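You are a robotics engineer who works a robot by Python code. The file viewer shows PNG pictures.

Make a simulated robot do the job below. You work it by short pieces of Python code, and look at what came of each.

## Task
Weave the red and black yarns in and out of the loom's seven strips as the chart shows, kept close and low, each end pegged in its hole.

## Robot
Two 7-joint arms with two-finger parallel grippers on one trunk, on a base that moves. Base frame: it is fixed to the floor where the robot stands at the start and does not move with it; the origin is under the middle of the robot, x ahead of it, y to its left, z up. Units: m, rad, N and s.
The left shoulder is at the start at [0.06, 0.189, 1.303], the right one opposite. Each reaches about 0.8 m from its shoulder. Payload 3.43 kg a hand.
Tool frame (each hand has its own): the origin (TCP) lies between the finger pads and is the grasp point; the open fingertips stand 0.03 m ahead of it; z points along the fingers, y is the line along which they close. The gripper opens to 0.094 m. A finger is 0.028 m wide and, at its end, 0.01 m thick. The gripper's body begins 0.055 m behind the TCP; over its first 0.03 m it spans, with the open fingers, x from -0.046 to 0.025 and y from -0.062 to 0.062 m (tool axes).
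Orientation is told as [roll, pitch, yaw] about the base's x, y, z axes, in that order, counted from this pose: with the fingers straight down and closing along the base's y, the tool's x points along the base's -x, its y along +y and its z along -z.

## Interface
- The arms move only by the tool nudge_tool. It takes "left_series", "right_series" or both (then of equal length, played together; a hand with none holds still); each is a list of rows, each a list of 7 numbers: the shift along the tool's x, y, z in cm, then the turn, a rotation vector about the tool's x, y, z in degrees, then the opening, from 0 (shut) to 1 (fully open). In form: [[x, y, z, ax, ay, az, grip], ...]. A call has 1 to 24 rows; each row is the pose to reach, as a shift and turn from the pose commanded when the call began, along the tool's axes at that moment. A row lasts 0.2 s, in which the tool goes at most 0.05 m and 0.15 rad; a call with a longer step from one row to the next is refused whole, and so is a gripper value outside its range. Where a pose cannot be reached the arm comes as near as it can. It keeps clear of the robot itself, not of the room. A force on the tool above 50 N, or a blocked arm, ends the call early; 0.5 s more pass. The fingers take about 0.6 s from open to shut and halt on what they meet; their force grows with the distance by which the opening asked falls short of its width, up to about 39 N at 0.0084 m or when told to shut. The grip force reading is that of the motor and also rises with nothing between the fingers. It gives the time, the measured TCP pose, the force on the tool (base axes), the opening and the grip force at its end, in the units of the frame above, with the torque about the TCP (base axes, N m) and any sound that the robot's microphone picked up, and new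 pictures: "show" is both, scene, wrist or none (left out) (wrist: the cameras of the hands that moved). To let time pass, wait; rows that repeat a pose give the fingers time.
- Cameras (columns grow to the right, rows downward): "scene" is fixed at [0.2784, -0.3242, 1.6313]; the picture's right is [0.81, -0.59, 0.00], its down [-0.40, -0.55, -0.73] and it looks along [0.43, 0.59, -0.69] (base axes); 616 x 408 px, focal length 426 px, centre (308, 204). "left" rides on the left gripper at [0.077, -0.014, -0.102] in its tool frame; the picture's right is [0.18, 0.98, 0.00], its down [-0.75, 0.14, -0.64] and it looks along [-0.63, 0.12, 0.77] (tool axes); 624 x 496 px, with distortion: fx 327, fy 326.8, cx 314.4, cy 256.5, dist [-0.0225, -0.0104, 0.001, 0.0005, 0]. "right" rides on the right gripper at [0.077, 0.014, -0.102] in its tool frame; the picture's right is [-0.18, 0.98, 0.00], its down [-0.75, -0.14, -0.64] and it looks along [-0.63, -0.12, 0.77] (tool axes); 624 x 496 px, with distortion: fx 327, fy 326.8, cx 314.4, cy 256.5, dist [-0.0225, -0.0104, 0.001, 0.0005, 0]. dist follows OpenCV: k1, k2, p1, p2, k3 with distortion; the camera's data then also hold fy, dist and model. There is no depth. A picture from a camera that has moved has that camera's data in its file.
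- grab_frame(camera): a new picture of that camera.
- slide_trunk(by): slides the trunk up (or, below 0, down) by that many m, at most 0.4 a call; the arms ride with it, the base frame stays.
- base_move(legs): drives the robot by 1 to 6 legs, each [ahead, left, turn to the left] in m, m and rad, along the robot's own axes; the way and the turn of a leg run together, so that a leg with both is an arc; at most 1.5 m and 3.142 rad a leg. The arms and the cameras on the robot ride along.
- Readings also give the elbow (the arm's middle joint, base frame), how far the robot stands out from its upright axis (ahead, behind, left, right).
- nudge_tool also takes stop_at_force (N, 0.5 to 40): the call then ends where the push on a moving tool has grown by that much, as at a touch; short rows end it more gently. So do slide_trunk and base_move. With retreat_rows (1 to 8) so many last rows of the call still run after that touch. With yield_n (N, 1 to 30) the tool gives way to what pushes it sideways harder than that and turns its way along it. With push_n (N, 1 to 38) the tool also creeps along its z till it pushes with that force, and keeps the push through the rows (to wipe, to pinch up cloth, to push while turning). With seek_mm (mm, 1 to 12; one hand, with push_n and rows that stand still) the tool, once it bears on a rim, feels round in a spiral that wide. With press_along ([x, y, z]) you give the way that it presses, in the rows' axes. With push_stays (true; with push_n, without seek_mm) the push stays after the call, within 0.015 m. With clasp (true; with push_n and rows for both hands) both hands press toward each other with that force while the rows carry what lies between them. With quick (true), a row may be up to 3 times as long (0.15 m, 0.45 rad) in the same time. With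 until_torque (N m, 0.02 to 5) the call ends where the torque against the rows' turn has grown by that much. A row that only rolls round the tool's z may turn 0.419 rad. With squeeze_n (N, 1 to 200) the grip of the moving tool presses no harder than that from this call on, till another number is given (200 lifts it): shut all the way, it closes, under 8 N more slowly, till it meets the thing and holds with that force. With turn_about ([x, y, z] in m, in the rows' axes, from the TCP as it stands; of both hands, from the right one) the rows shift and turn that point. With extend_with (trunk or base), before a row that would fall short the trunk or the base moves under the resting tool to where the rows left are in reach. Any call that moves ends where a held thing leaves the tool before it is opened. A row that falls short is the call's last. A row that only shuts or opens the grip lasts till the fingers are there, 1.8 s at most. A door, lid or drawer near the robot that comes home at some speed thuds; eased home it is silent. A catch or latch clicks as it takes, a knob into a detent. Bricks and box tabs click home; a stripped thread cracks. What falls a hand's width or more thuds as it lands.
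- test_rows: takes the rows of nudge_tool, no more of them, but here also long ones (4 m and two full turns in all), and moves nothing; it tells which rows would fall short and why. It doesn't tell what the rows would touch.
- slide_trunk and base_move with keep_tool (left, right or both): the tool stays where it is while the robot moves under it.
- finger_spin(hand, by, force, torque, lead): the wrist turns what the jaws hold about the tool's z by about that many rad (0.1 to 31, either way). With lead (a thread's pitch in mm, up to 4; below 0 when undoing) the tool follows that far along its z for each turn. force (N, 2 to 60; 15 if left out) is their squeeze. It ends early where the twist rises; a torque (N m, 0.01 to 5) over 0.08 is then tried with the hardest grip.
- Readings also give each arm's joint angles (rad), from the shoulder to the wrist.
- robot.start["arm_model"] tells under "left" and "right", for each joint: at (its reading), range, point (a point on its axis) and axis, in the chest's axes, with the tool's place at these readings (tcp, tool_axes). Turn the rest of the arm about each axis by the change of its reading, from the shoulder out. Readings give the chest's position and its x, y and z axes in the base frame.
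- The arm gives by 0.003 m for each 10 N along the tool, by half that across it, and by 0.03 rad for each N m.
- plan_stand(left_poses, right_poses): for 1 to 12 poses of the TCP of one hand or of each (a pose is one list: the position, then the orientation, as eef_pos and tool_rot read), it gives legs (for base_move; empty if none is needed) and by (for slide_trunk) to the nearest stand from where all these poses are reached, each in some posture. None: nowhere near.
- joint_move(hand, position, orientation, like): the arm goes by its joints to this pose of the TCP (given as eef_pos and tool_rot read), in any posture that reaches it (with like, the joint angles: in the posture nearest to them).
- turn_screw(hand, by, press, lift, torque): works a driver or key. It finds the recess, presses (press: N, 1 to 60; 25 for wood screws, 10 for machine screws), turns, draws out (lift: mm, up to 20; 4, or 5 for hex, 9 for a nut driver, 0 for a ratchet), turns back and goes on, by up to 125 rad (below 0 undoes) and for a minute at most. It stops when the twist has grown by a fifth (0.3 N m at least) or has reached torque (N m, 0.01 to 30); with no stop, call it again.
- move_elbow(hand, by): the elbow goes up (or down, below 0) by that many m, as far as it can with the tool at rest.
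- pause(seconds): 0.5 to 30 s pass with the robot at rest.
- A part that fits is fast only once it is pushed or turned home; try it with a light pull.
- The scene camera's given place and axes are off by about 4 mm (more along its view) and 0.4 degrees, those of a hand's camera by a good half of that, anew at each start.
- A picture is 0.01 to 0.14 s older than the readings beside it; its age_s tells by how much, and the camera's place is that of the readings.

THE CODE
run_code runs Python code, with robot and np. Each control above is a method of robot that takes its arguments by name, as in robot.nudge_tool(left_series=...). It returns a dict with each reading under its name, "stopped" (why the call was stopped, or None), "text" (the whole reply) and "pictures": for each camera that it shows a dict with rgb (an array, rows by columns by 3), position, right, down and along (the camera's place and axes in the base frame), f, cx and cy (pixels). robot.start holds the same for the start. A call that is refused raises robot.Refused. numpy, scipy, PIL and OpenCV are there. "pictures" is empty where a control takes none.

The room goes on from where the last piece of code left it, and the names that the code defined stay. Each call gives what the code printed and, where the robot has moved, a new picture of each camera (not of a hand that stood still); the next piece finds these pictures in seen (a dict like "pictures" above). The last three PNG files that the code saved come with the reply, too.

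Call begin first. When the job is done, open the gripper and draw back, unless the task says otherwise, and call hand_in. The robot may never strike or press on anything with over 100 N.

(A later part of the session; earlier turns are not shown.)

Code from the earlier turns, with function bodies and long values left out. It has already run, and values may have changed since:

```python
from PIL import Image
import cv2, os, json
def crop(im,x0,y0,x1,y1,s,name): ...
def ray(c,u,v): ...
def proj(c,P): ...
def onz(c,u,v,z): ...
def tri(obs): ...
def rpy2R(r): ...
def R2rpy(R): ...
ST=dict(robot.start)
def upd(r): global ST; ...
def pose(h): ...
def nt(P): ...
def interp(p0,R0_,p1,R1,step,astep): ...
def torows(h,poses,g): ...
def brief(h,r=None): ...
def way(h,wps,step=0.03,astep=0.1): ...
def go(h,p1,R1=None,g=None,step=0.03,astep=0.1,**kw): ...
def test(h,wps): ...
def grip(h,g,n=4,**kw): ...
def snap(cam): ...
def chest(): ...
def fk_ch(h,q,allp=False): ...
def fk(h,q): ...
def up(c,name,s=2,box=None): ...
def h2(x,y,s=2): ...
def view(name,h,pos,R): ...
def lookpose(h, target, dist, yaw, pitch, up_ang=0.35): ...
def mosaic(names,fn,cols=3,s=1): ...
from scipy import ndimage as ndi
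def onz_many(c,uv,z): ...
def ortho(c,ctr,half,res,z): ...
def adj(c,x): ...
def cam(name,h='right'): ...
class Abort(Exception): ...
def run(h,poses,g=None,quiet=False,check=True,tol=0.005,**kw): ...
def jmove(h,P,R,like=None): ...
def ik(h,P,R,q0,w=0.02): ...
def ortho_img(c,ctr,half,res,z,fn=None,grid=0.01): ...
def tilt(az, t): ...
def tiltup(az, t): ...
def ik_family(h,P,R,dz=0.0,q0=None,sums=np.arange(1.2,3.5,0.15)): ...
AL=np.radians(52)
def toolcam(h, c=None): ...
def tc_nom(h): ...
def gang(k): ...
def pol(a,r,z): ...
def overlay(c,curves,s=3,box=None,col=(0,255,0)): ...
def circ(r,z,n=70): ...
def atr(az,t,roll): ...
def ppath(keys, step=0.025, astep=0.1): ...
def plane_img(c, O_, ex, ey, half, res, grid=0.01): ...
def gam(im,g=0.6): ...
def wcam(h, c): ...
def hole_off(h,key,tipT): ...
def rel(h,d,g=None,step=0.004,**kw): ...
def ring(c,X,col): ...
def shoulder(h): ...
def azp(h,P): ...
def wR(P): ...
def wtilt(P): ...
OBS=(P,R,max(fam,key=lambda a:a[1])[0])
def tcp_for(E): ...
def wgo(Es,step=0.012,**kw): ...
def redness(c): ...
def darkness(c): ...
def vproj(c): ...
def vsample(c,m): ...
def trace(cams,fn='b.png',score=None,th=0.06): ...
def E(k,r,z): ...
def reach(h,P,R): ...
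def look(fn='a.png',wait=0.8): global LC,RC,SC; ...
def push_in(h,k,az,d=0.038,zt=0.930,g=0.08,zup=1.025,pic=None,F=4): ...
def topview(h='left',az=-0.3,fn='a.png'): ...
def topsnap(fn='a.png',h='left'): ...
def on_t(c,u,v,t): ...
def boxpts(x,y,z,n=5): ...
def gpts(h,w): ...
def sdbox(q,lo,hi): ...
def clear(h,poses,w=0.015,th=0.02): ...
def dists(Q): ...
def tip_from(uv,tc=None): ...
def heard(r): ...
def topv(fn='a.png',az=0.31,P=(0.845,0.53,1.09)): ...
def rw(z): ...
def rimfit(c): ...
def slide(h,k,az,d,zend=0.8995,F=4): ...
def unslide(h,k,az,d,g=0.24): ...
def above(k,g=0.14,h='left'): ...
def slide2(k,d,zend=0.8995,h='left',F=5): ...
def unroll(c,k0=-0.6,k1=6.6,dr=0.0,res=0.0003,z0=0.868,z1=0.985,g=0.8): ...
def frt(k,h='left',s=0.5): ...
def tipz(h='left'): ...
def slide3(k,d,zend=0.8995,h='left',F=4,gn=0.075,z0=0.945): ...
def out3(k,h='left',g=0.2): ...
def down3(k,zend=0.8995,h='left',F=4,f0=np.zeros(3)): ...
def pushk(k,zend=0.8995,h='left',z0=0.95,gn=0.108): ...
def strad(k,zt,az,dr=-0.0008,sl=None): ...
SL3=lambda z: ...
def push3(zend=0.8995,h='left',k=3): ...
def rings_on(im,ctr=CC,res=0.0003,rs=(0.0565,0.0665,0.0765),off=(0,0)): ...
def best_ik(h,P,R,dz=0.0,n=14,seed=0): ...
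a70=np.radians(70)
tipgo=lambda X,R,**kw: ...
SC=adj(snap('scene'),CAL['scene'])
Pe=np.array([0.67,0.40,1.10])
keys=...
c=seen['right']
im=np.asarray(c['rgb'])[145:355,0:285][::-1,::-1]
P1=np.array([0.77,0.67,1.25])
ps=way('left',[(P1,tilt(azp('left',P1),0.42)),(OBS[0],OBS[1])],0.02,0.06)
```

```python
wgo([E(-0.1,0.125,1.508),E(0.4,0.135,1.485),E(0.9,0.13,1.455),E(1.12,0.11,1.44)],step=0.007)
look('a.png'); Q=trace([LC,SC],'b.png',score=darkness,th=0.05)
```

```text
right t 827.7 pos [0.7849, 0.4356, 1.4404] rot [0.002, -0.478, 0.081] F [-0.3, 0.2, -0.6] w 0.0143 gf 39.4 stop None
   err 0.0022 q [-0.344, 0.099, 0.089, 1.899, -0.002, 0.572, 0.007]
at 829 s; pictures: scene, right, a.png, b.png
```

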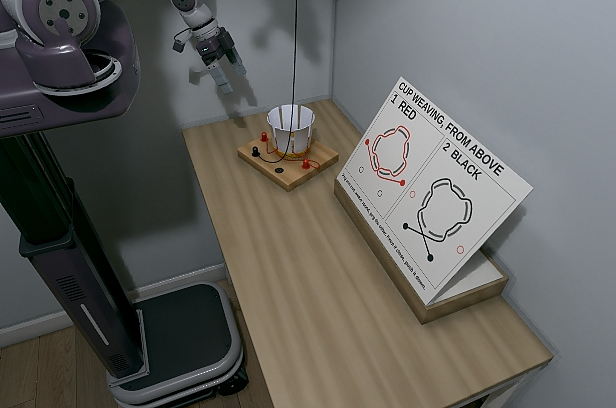

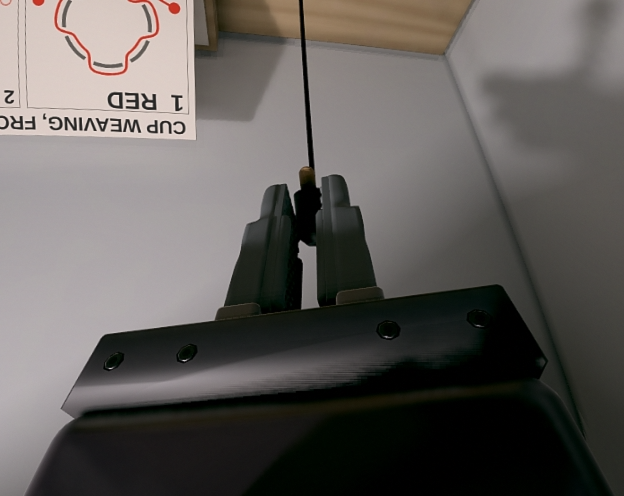

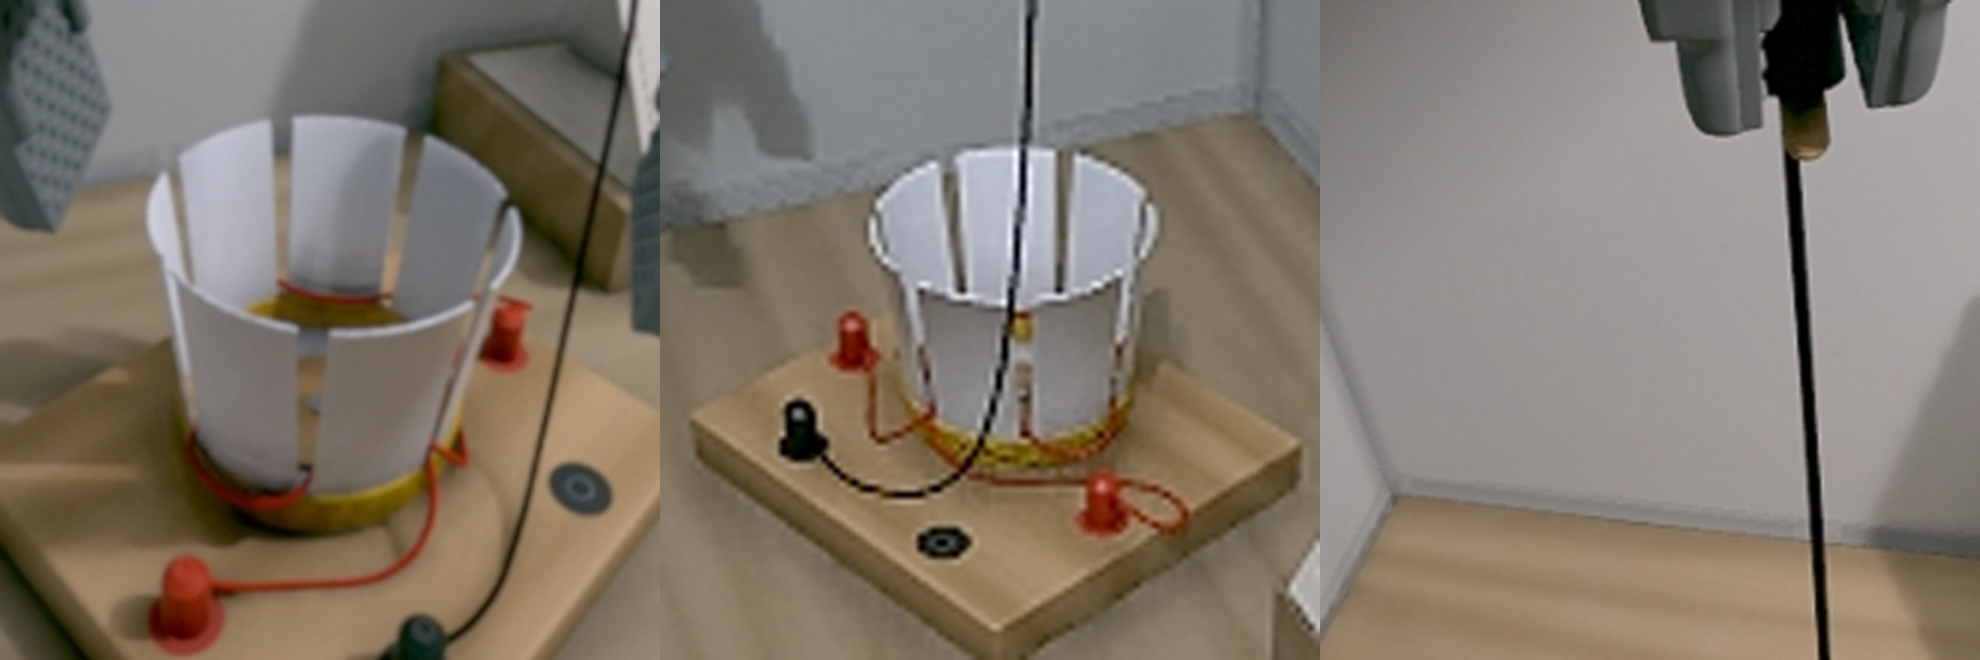

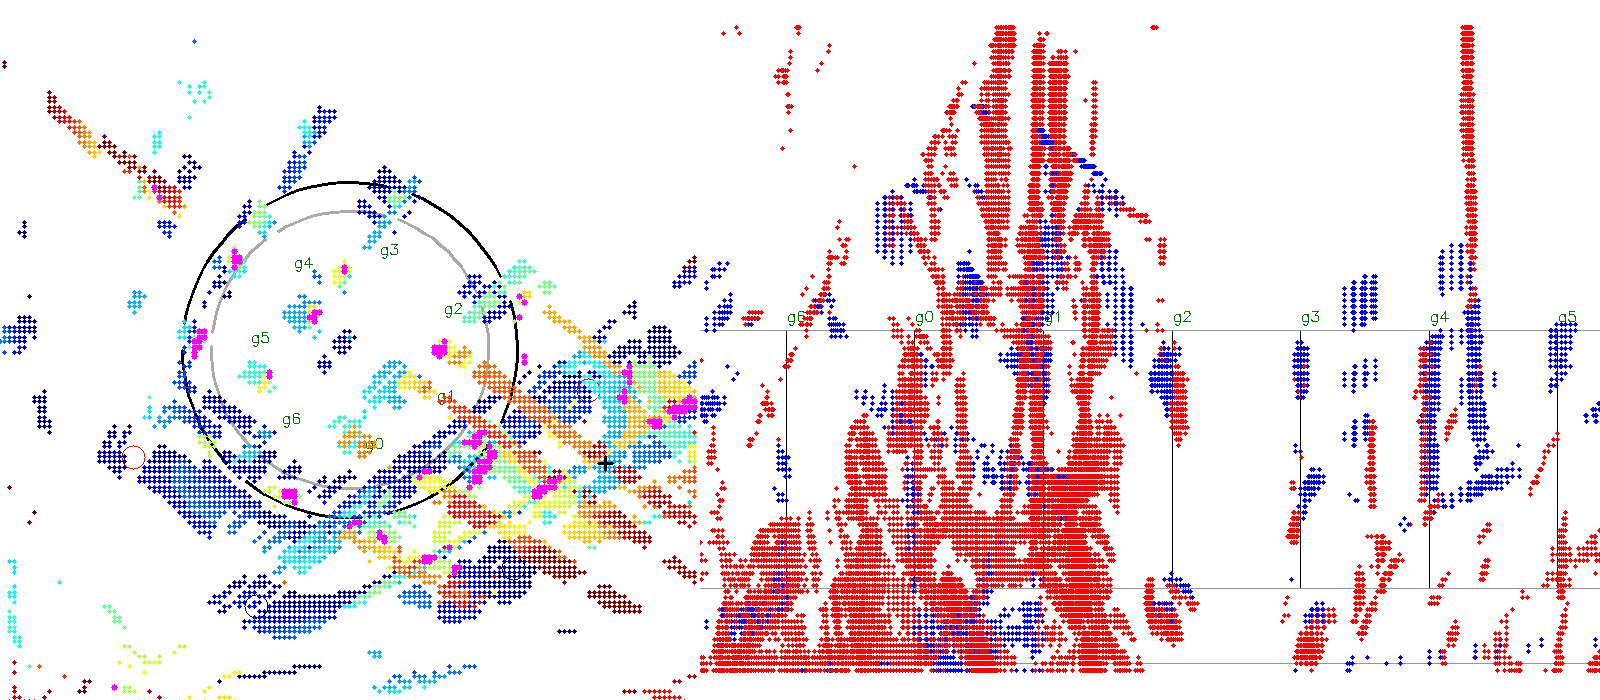

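```python
def blackness(c):
    f=np.asarray(c['rgb']).astype(np.float32); m=f.max(2)
    l=np.log(m+8); s=np.clip(ndi.grey_closing(l,size=(9,9))-l,0,3)
    return s/4*(m<95)
wgo([E(1.2,0.08,1.436),E(1.3,0.06,1.434)],step=0.005)
look('a.png'); Q=trace([LC,SC],'b.png',score=blackness,th=0.16)
```

```text
right t 831.5 pos [0.8158, 0.4771, 1.4334] rot [-0.003, -0.495, 0.172] F [1.7, 0.2, 0.2] w 0.0143 gf 38.8 stop None
   err 0.0012 q [-0.431, 0.208, 0.087, 1.785, -0.003, 0.565, 0.002]
at 832 s; pictures: scene, right, a.png, b.png
```

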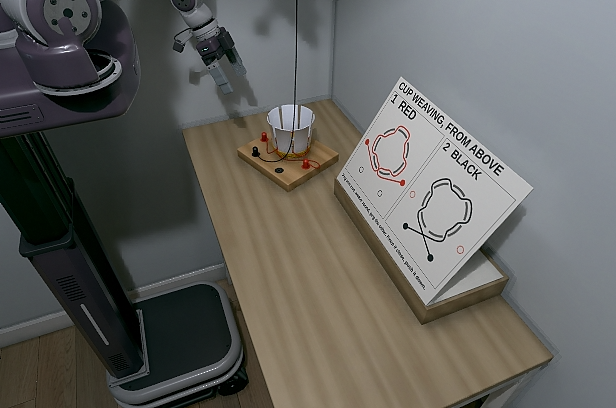

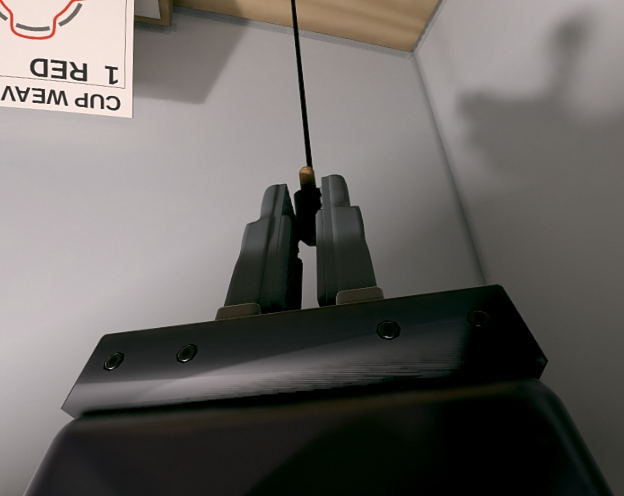

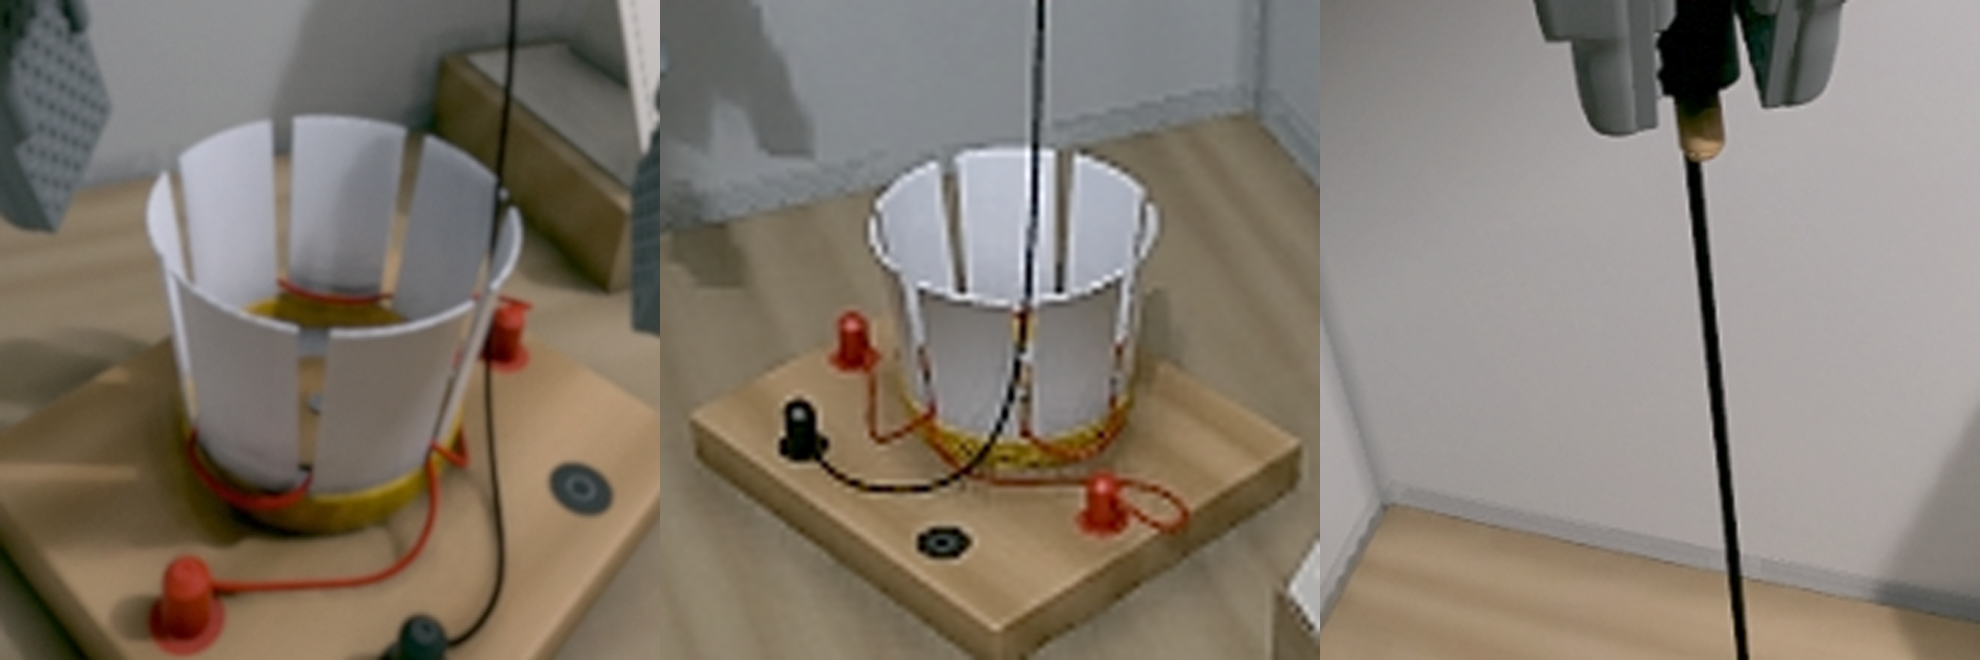

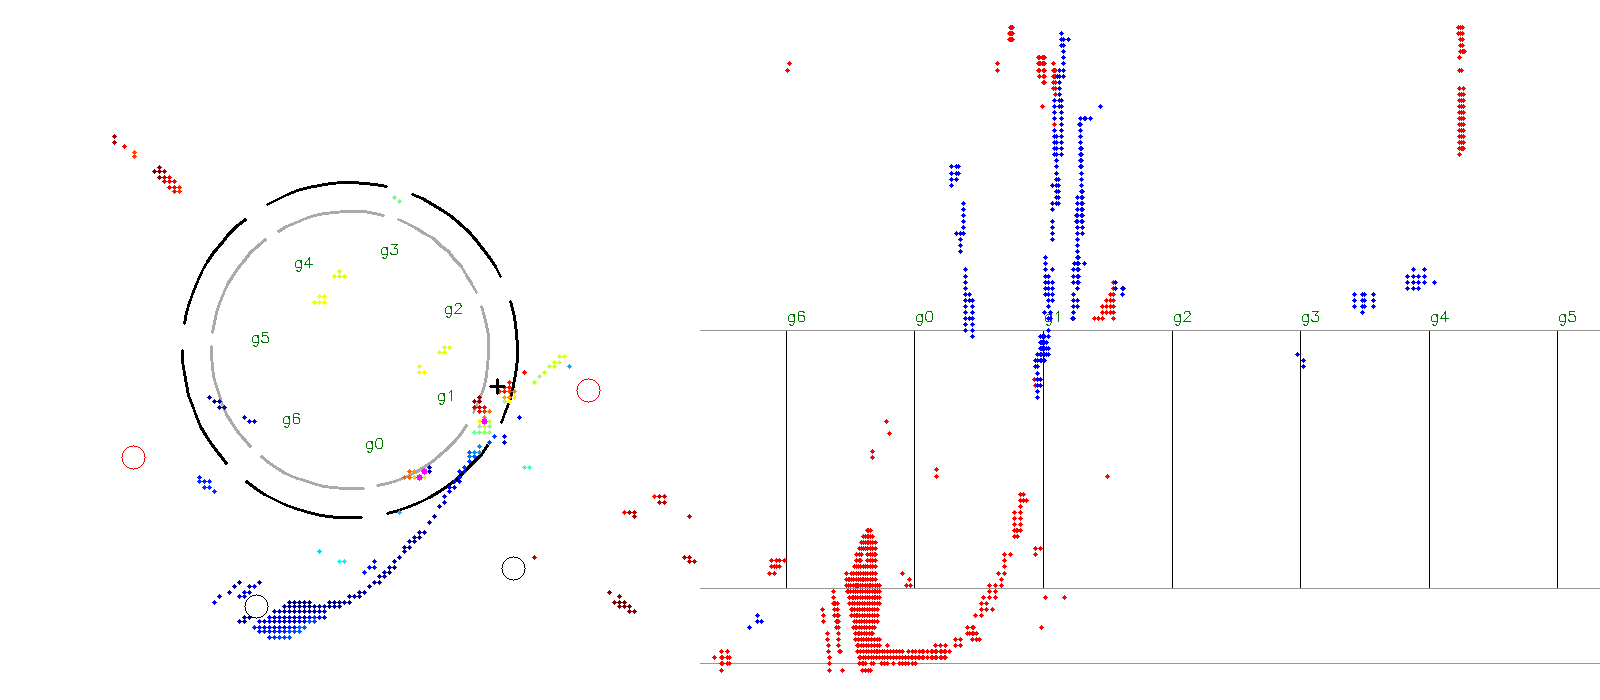

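```python
wgo([E(1.5,0.035,1.432),E(3.0,0.025,1.415),E(3.8,0.052,1.38)],step=0.005)
look('a.png'); Q=trace([LC,SC],'b.png',score=blackness,th=0.16)
```

```text
right t 839.1 pos [0.8786, 0.5567, 1.3799] rot [0.006, -0.488, 0.287] F [0.4, -0.2, -0.5] w 0.0143 gf 38.3 stop None
   err 0.0021 q [-0.55, 0.506, 0.089, 1.511, 0.007, 0.545, -0.003]
at 840 s; pictures: scene, right, a.png, b.png
```

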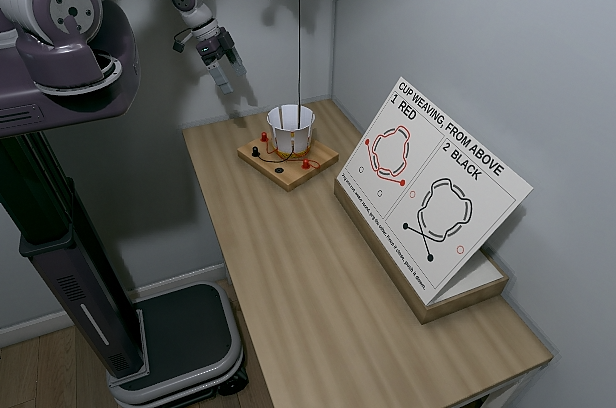

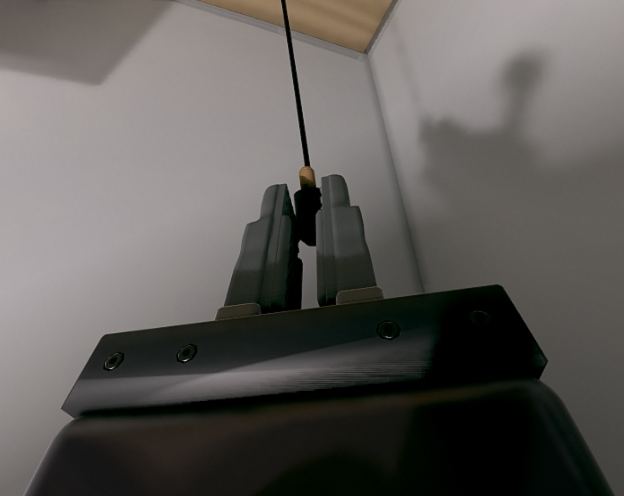

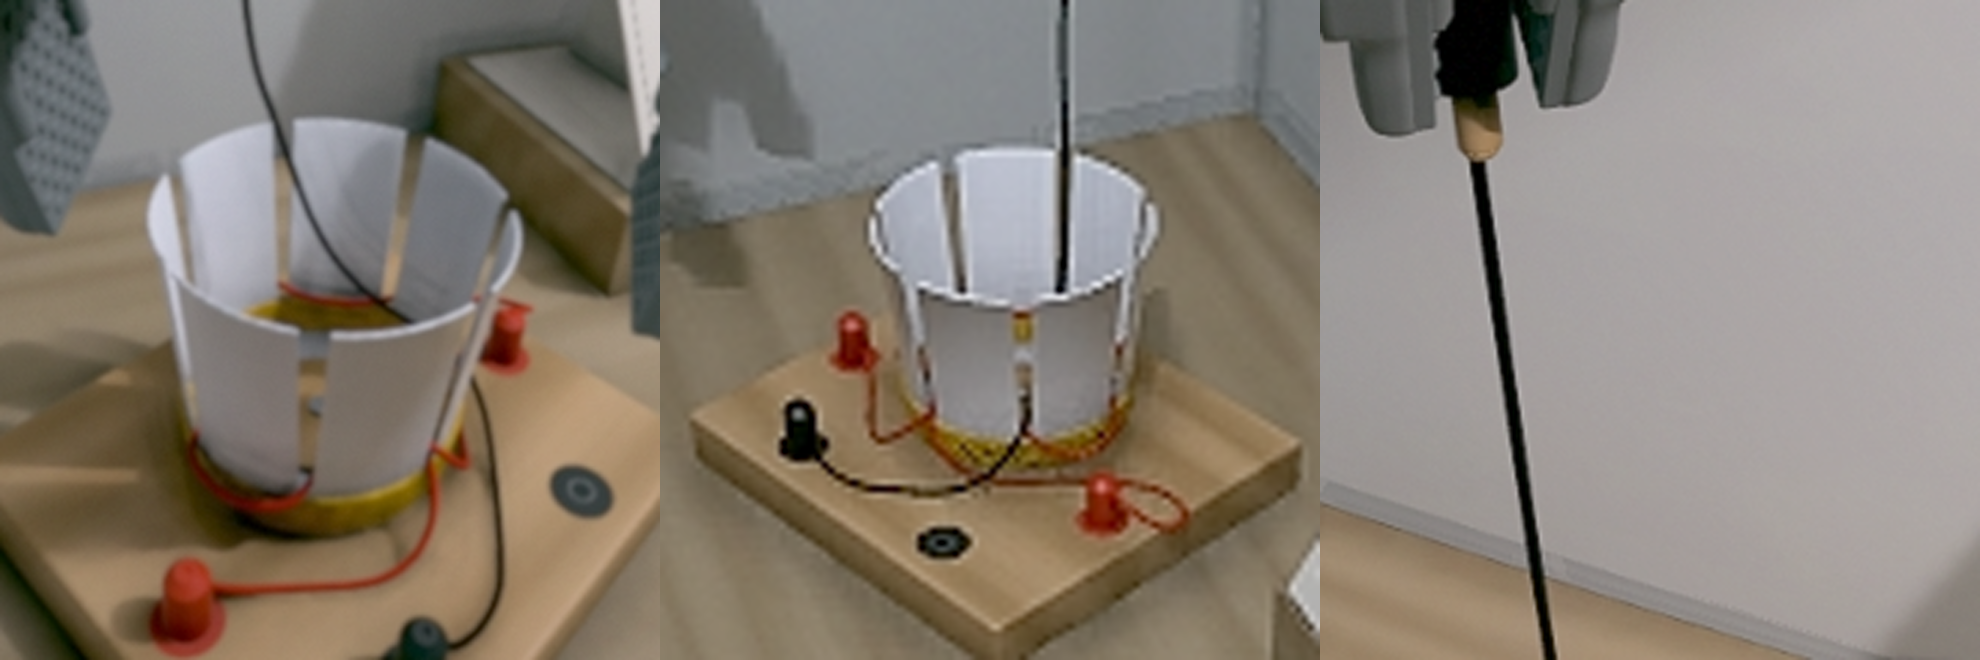

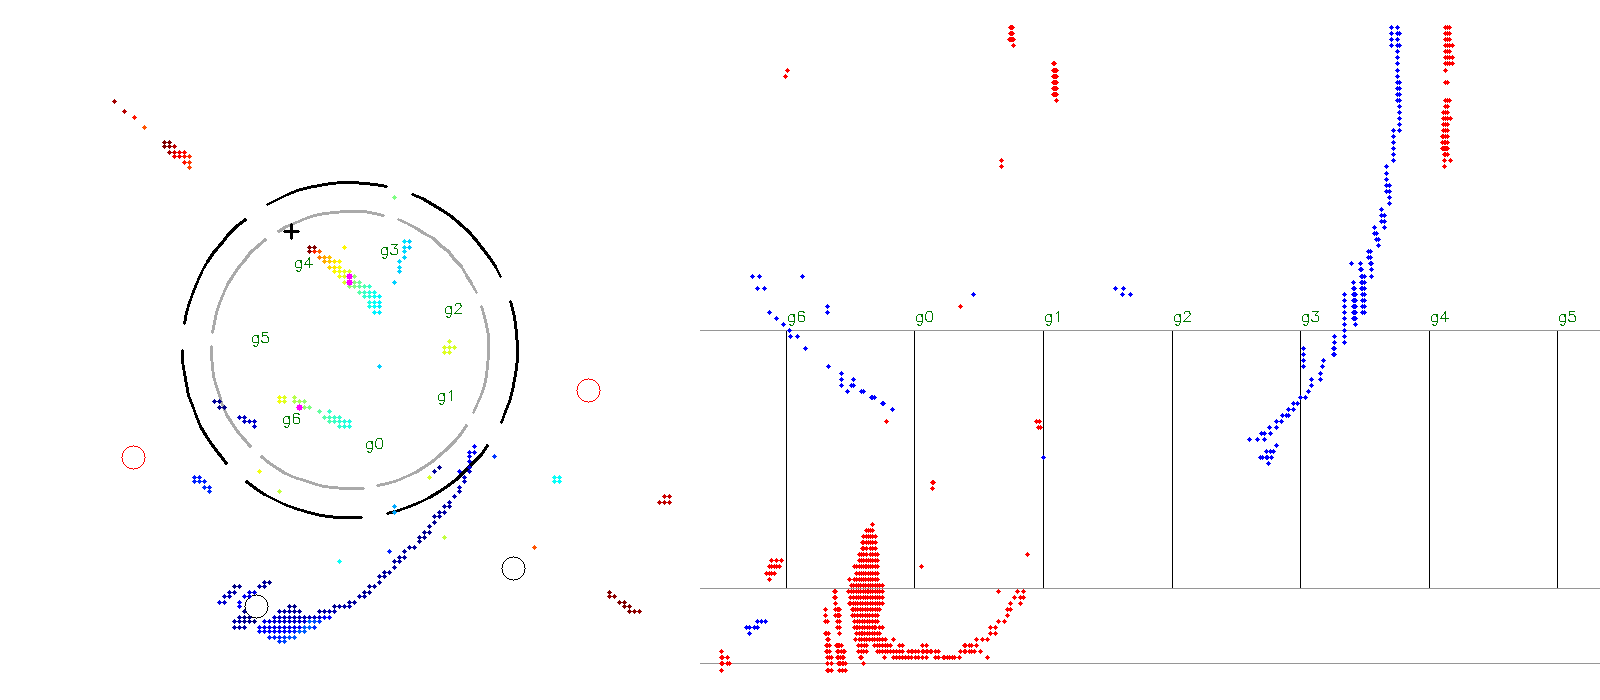

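```python
wgo([E(2.7,0.045,1.385),E(2.1,0.058,1.392),E(2.05,0.085,1.39)],step=0.005)
look('a.png'); Q=trace([LC,SC],'b.png',score=blackness,th=0.16)
```

```text
right t 845.0 pos [0.8655, 0.4593, 1.3922] rot [-0.003, -0.458, 0.117] F [0.3, -1.2, 0.1] w 0.0143 gf 39.0 stop None
   err 0.0022 q [-0.377, 0.398, 0.11, 1.611, -0.007, 0.564, 0.007]
at 846 s; pictures: scene, right, a.png, b.png
```

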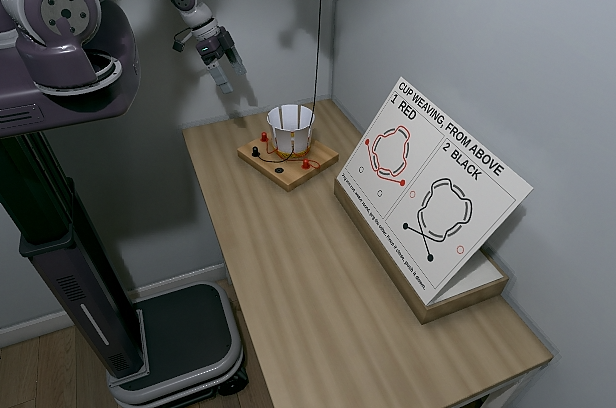

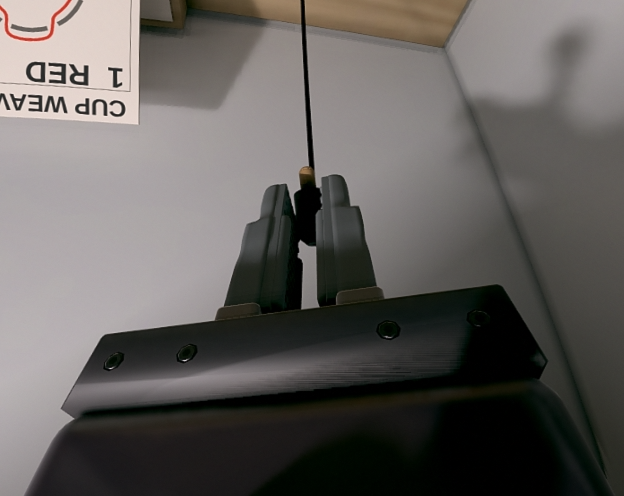

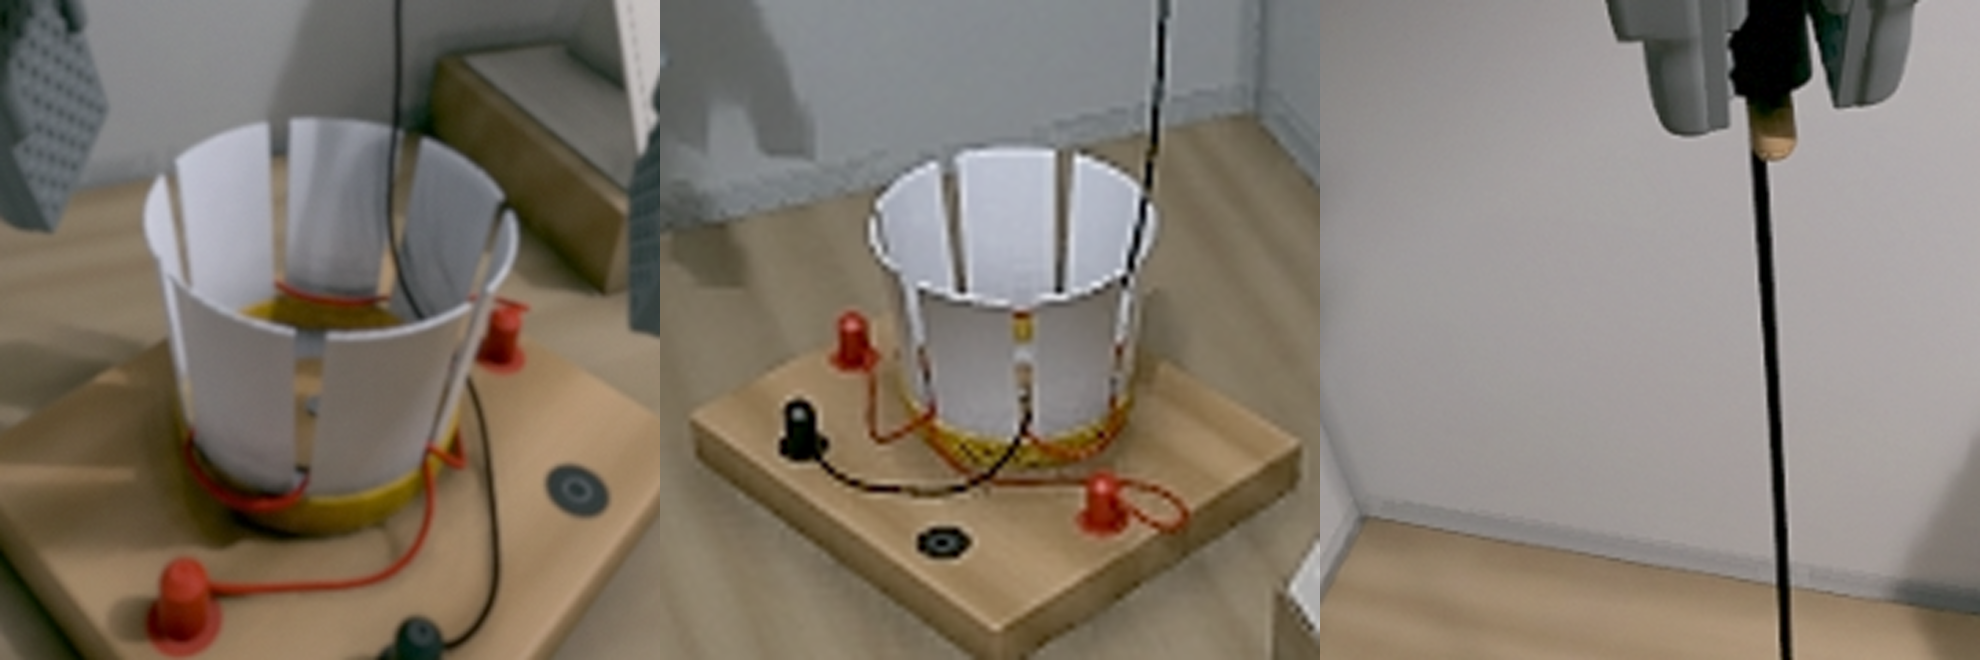

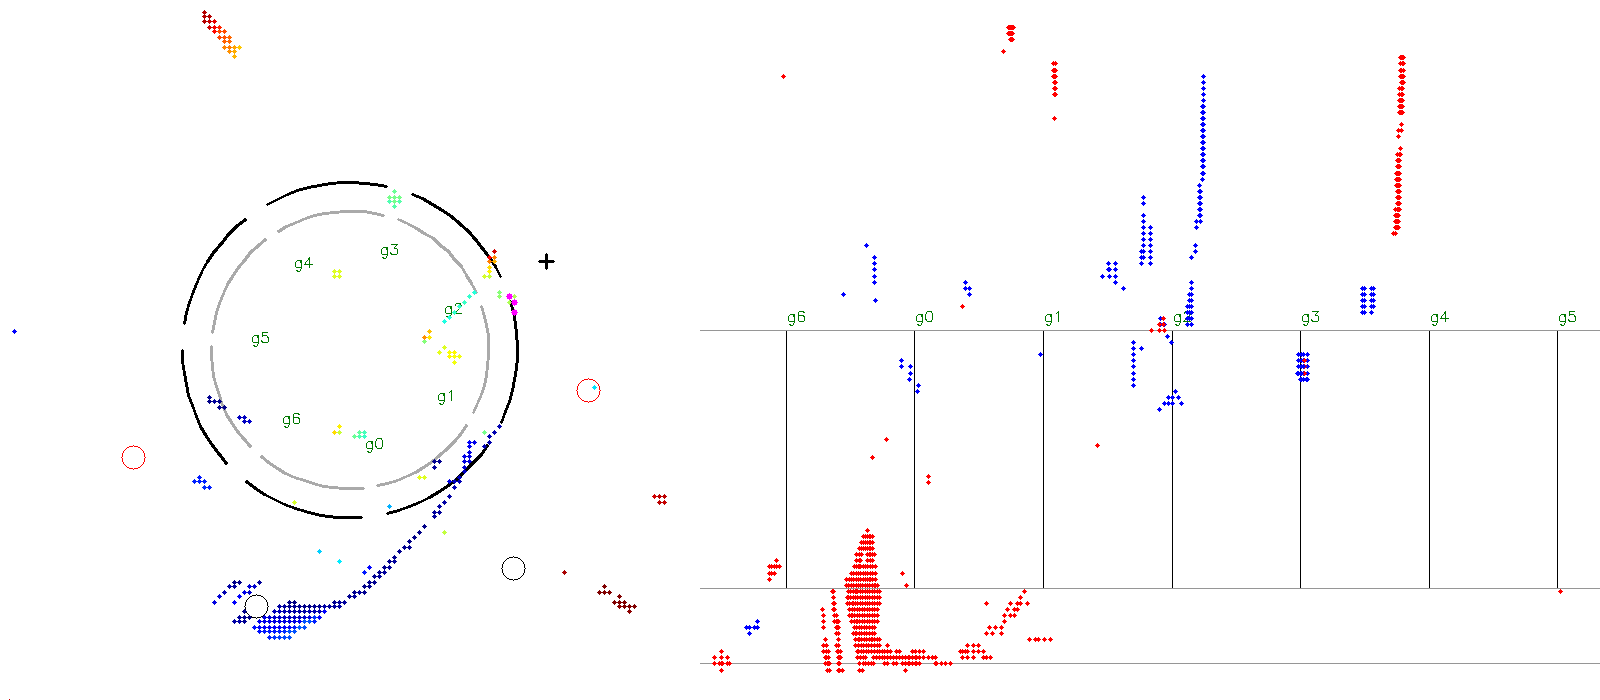

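```python
wgo([E(1.9,0.085,1.394),E(1.88,0.11,1.392)],step=0.004)
look('a.png'); Q=trace([LC,SC],'b.png',score=blackness,th=0.14)
```

```text
right t 849.0 pos [0.8593, 0.4319, 1.3883] rot [-0.004, -0.45, 0.064] F [-0.4, -0.1, 1.0] w 0.0143 gf 39.0 stop None
   err 0.0037 q [-0.326, 0.372, 0.122, 1.646, -0.007, 0.55, 0.009]
at 850 s; pictures: scene, right, a.png, b.png
```

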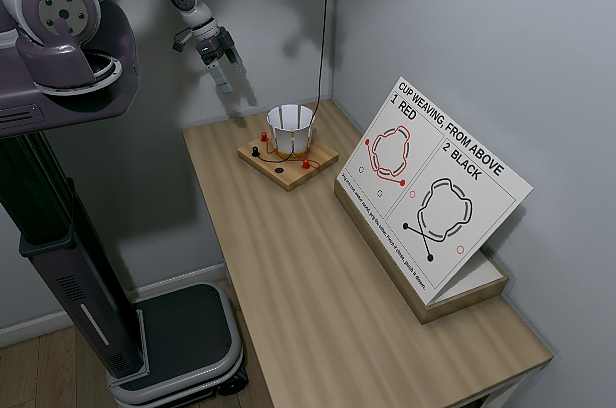

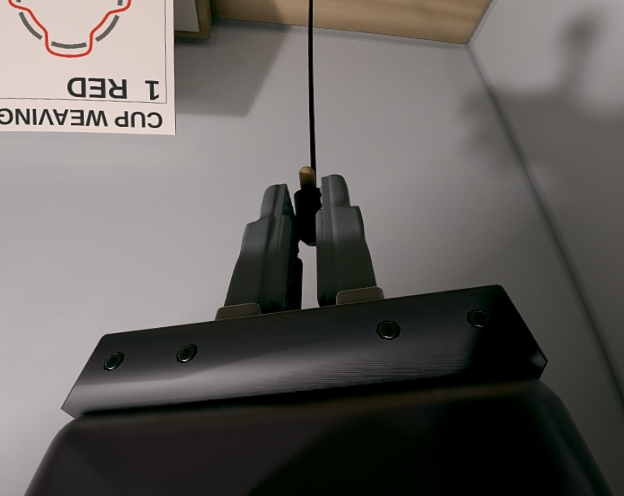

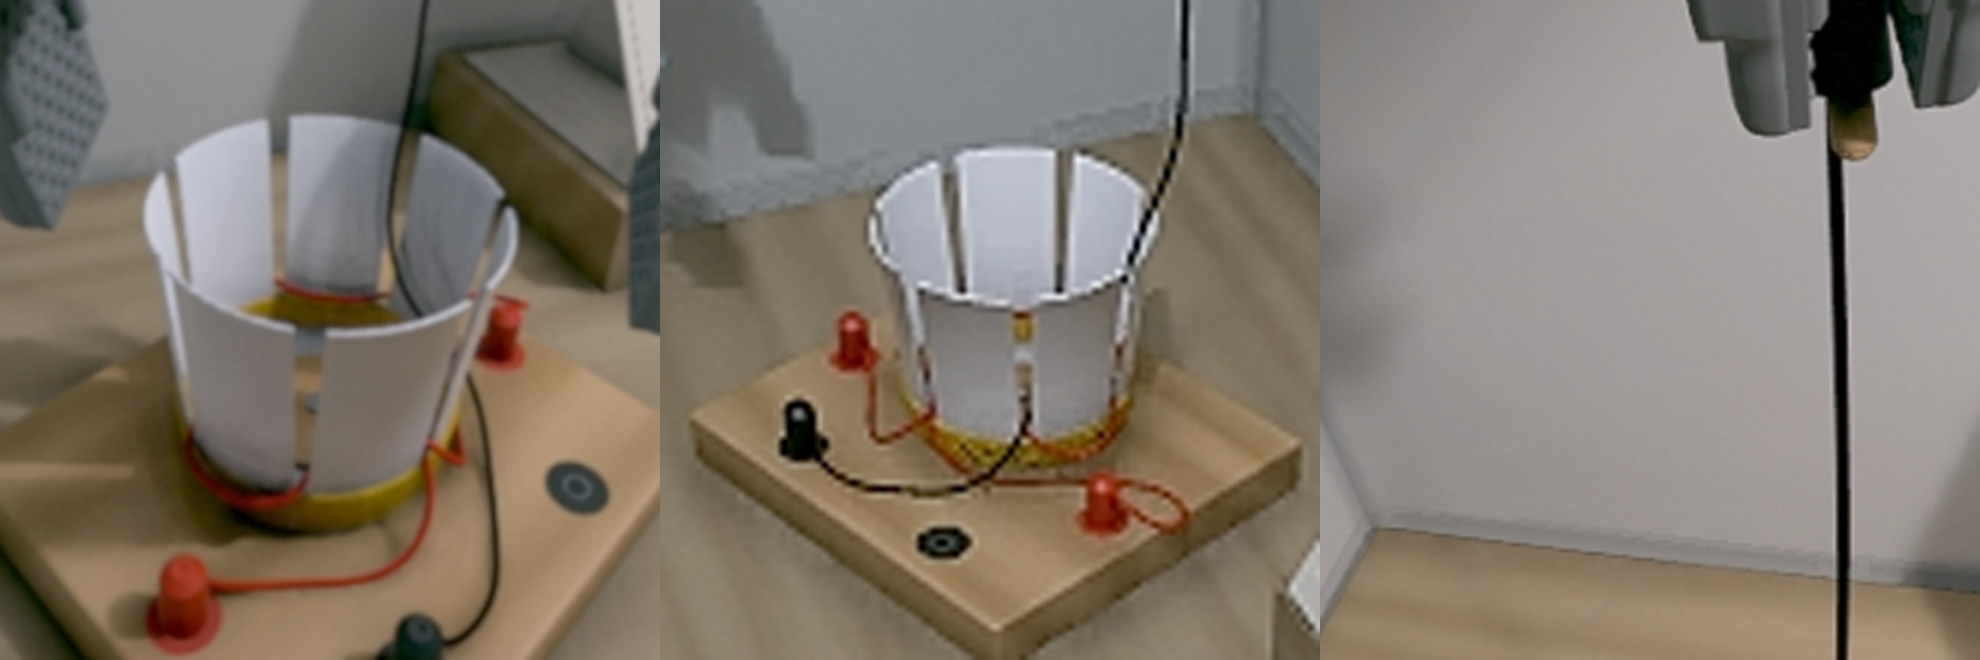

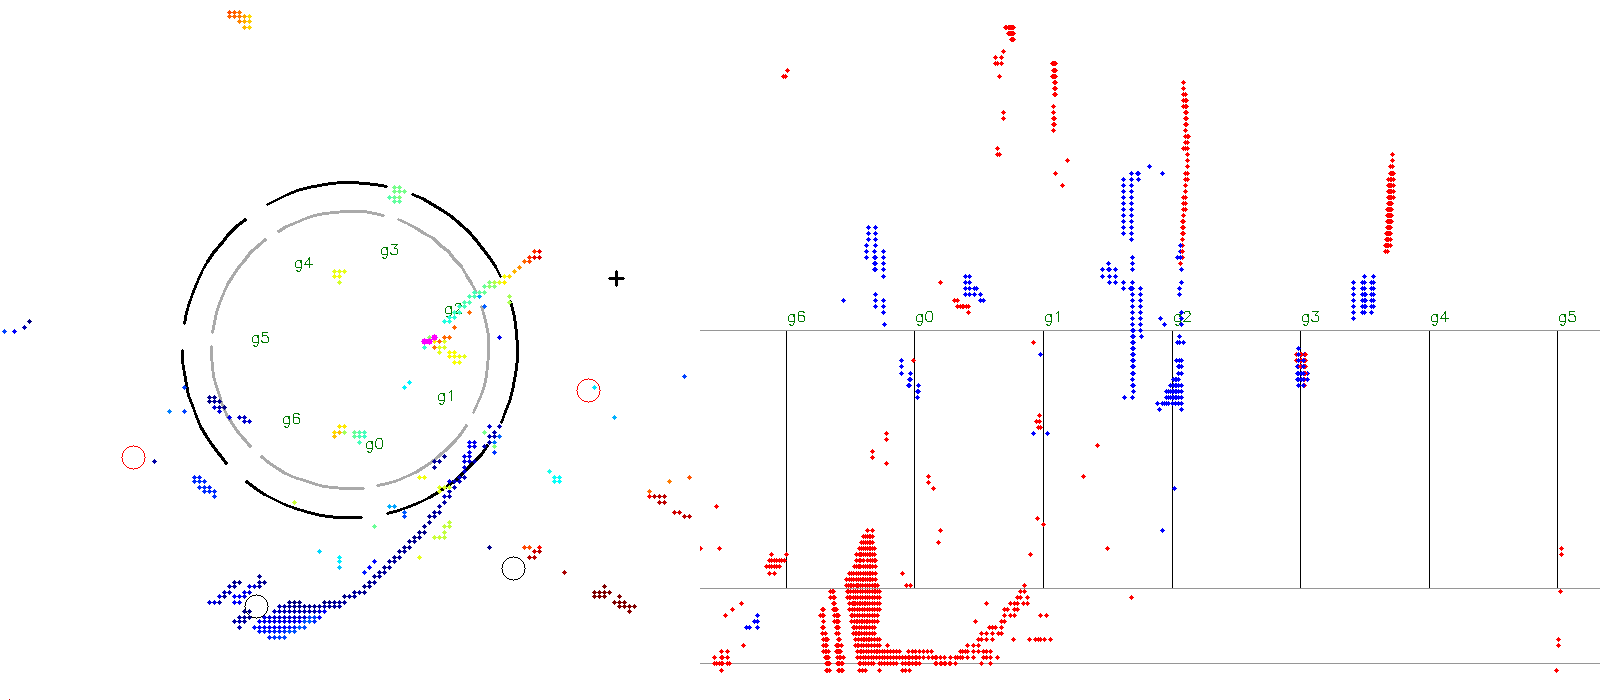

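```python
wgo([E(1.7,0.105,1.402),E(1.68,0.125,1.402)],step=0.004)
look('a.png'); Q=trace([LC,SC],'b.png',score=blackness,th=0.14)
```

```text
right t 852.5 pos [0.8405, 0.4136, 1.4023] rot [0.006, -0.452, 0.039] F [-0.2, 0.8, -0.9] w 0.0143 gf 39.5 stop None
   err 0.0014 q [-0.283, 0.297, 0.126, 1.705, 0.026, 0.559, -0.035]
at 853 s; pictures: scene, right, a.png, b.png
```

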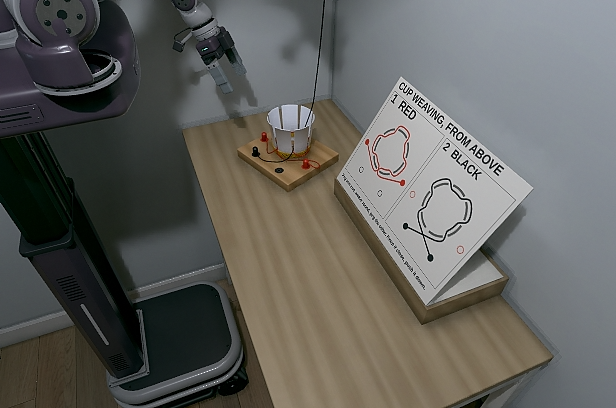

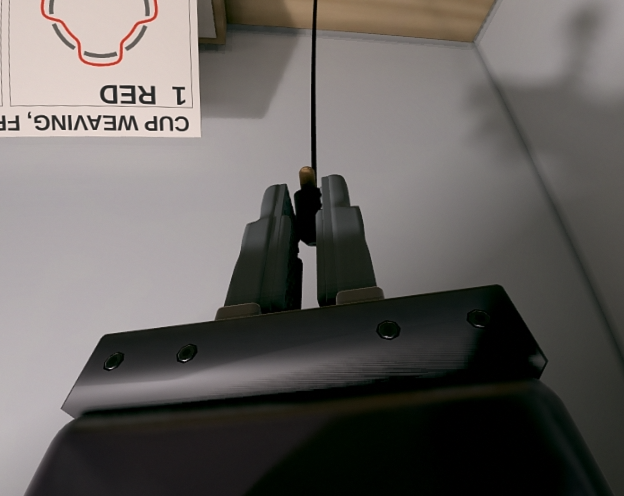

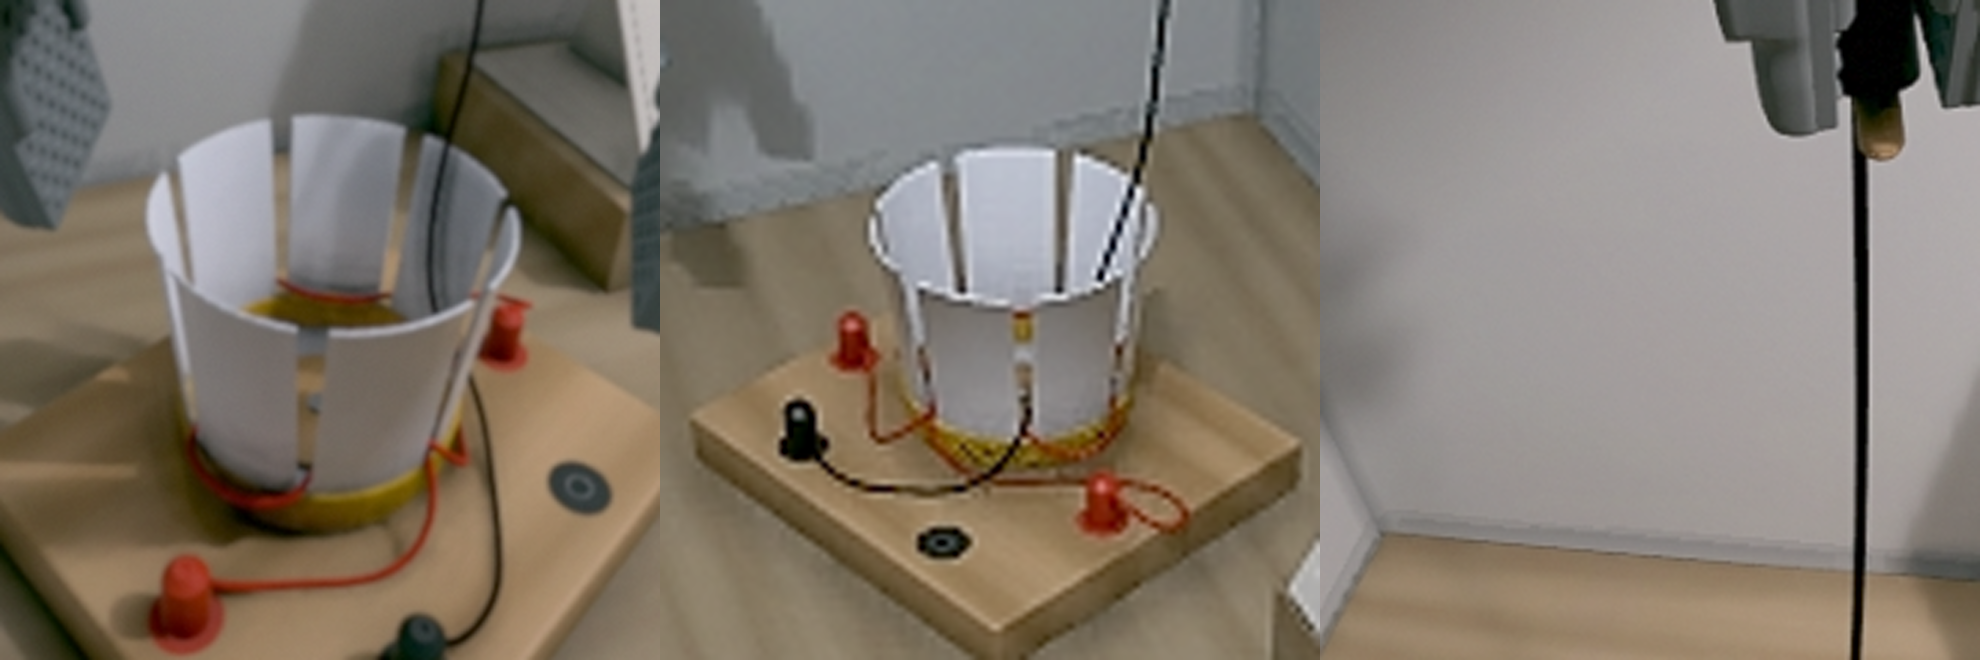

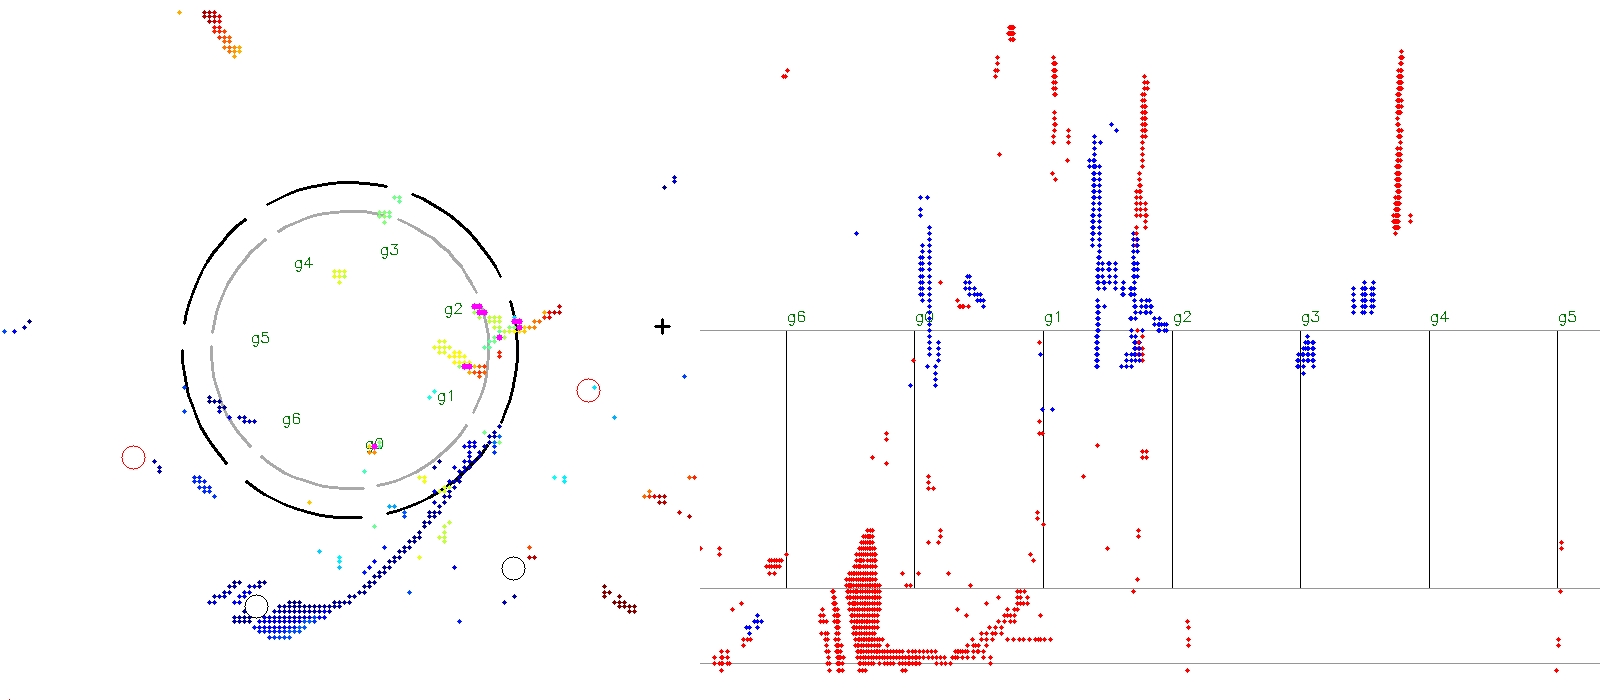

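```python
wgo([E(1.9,0.145,1.396),E(2.1,0.15,1.39)],step=0.003)
look('a.png'); Q=trace([LC,SC],'b.png',score=blackness,th=0.14)
```

```text
right t 858.1 pos [0.8982, 0.405, 1.3907] rot [-0.002, -0.508, 0.006] F [-0.7, 0.6, -0.7] w 0.0143 gf 38.6 stop None
   err 0.0009 q [-0.271, 0.464, 0.108, 1.522, -0.007, 0.538, 0.01]
at 859 s; pictures: scene, right, a.png, b.png
```

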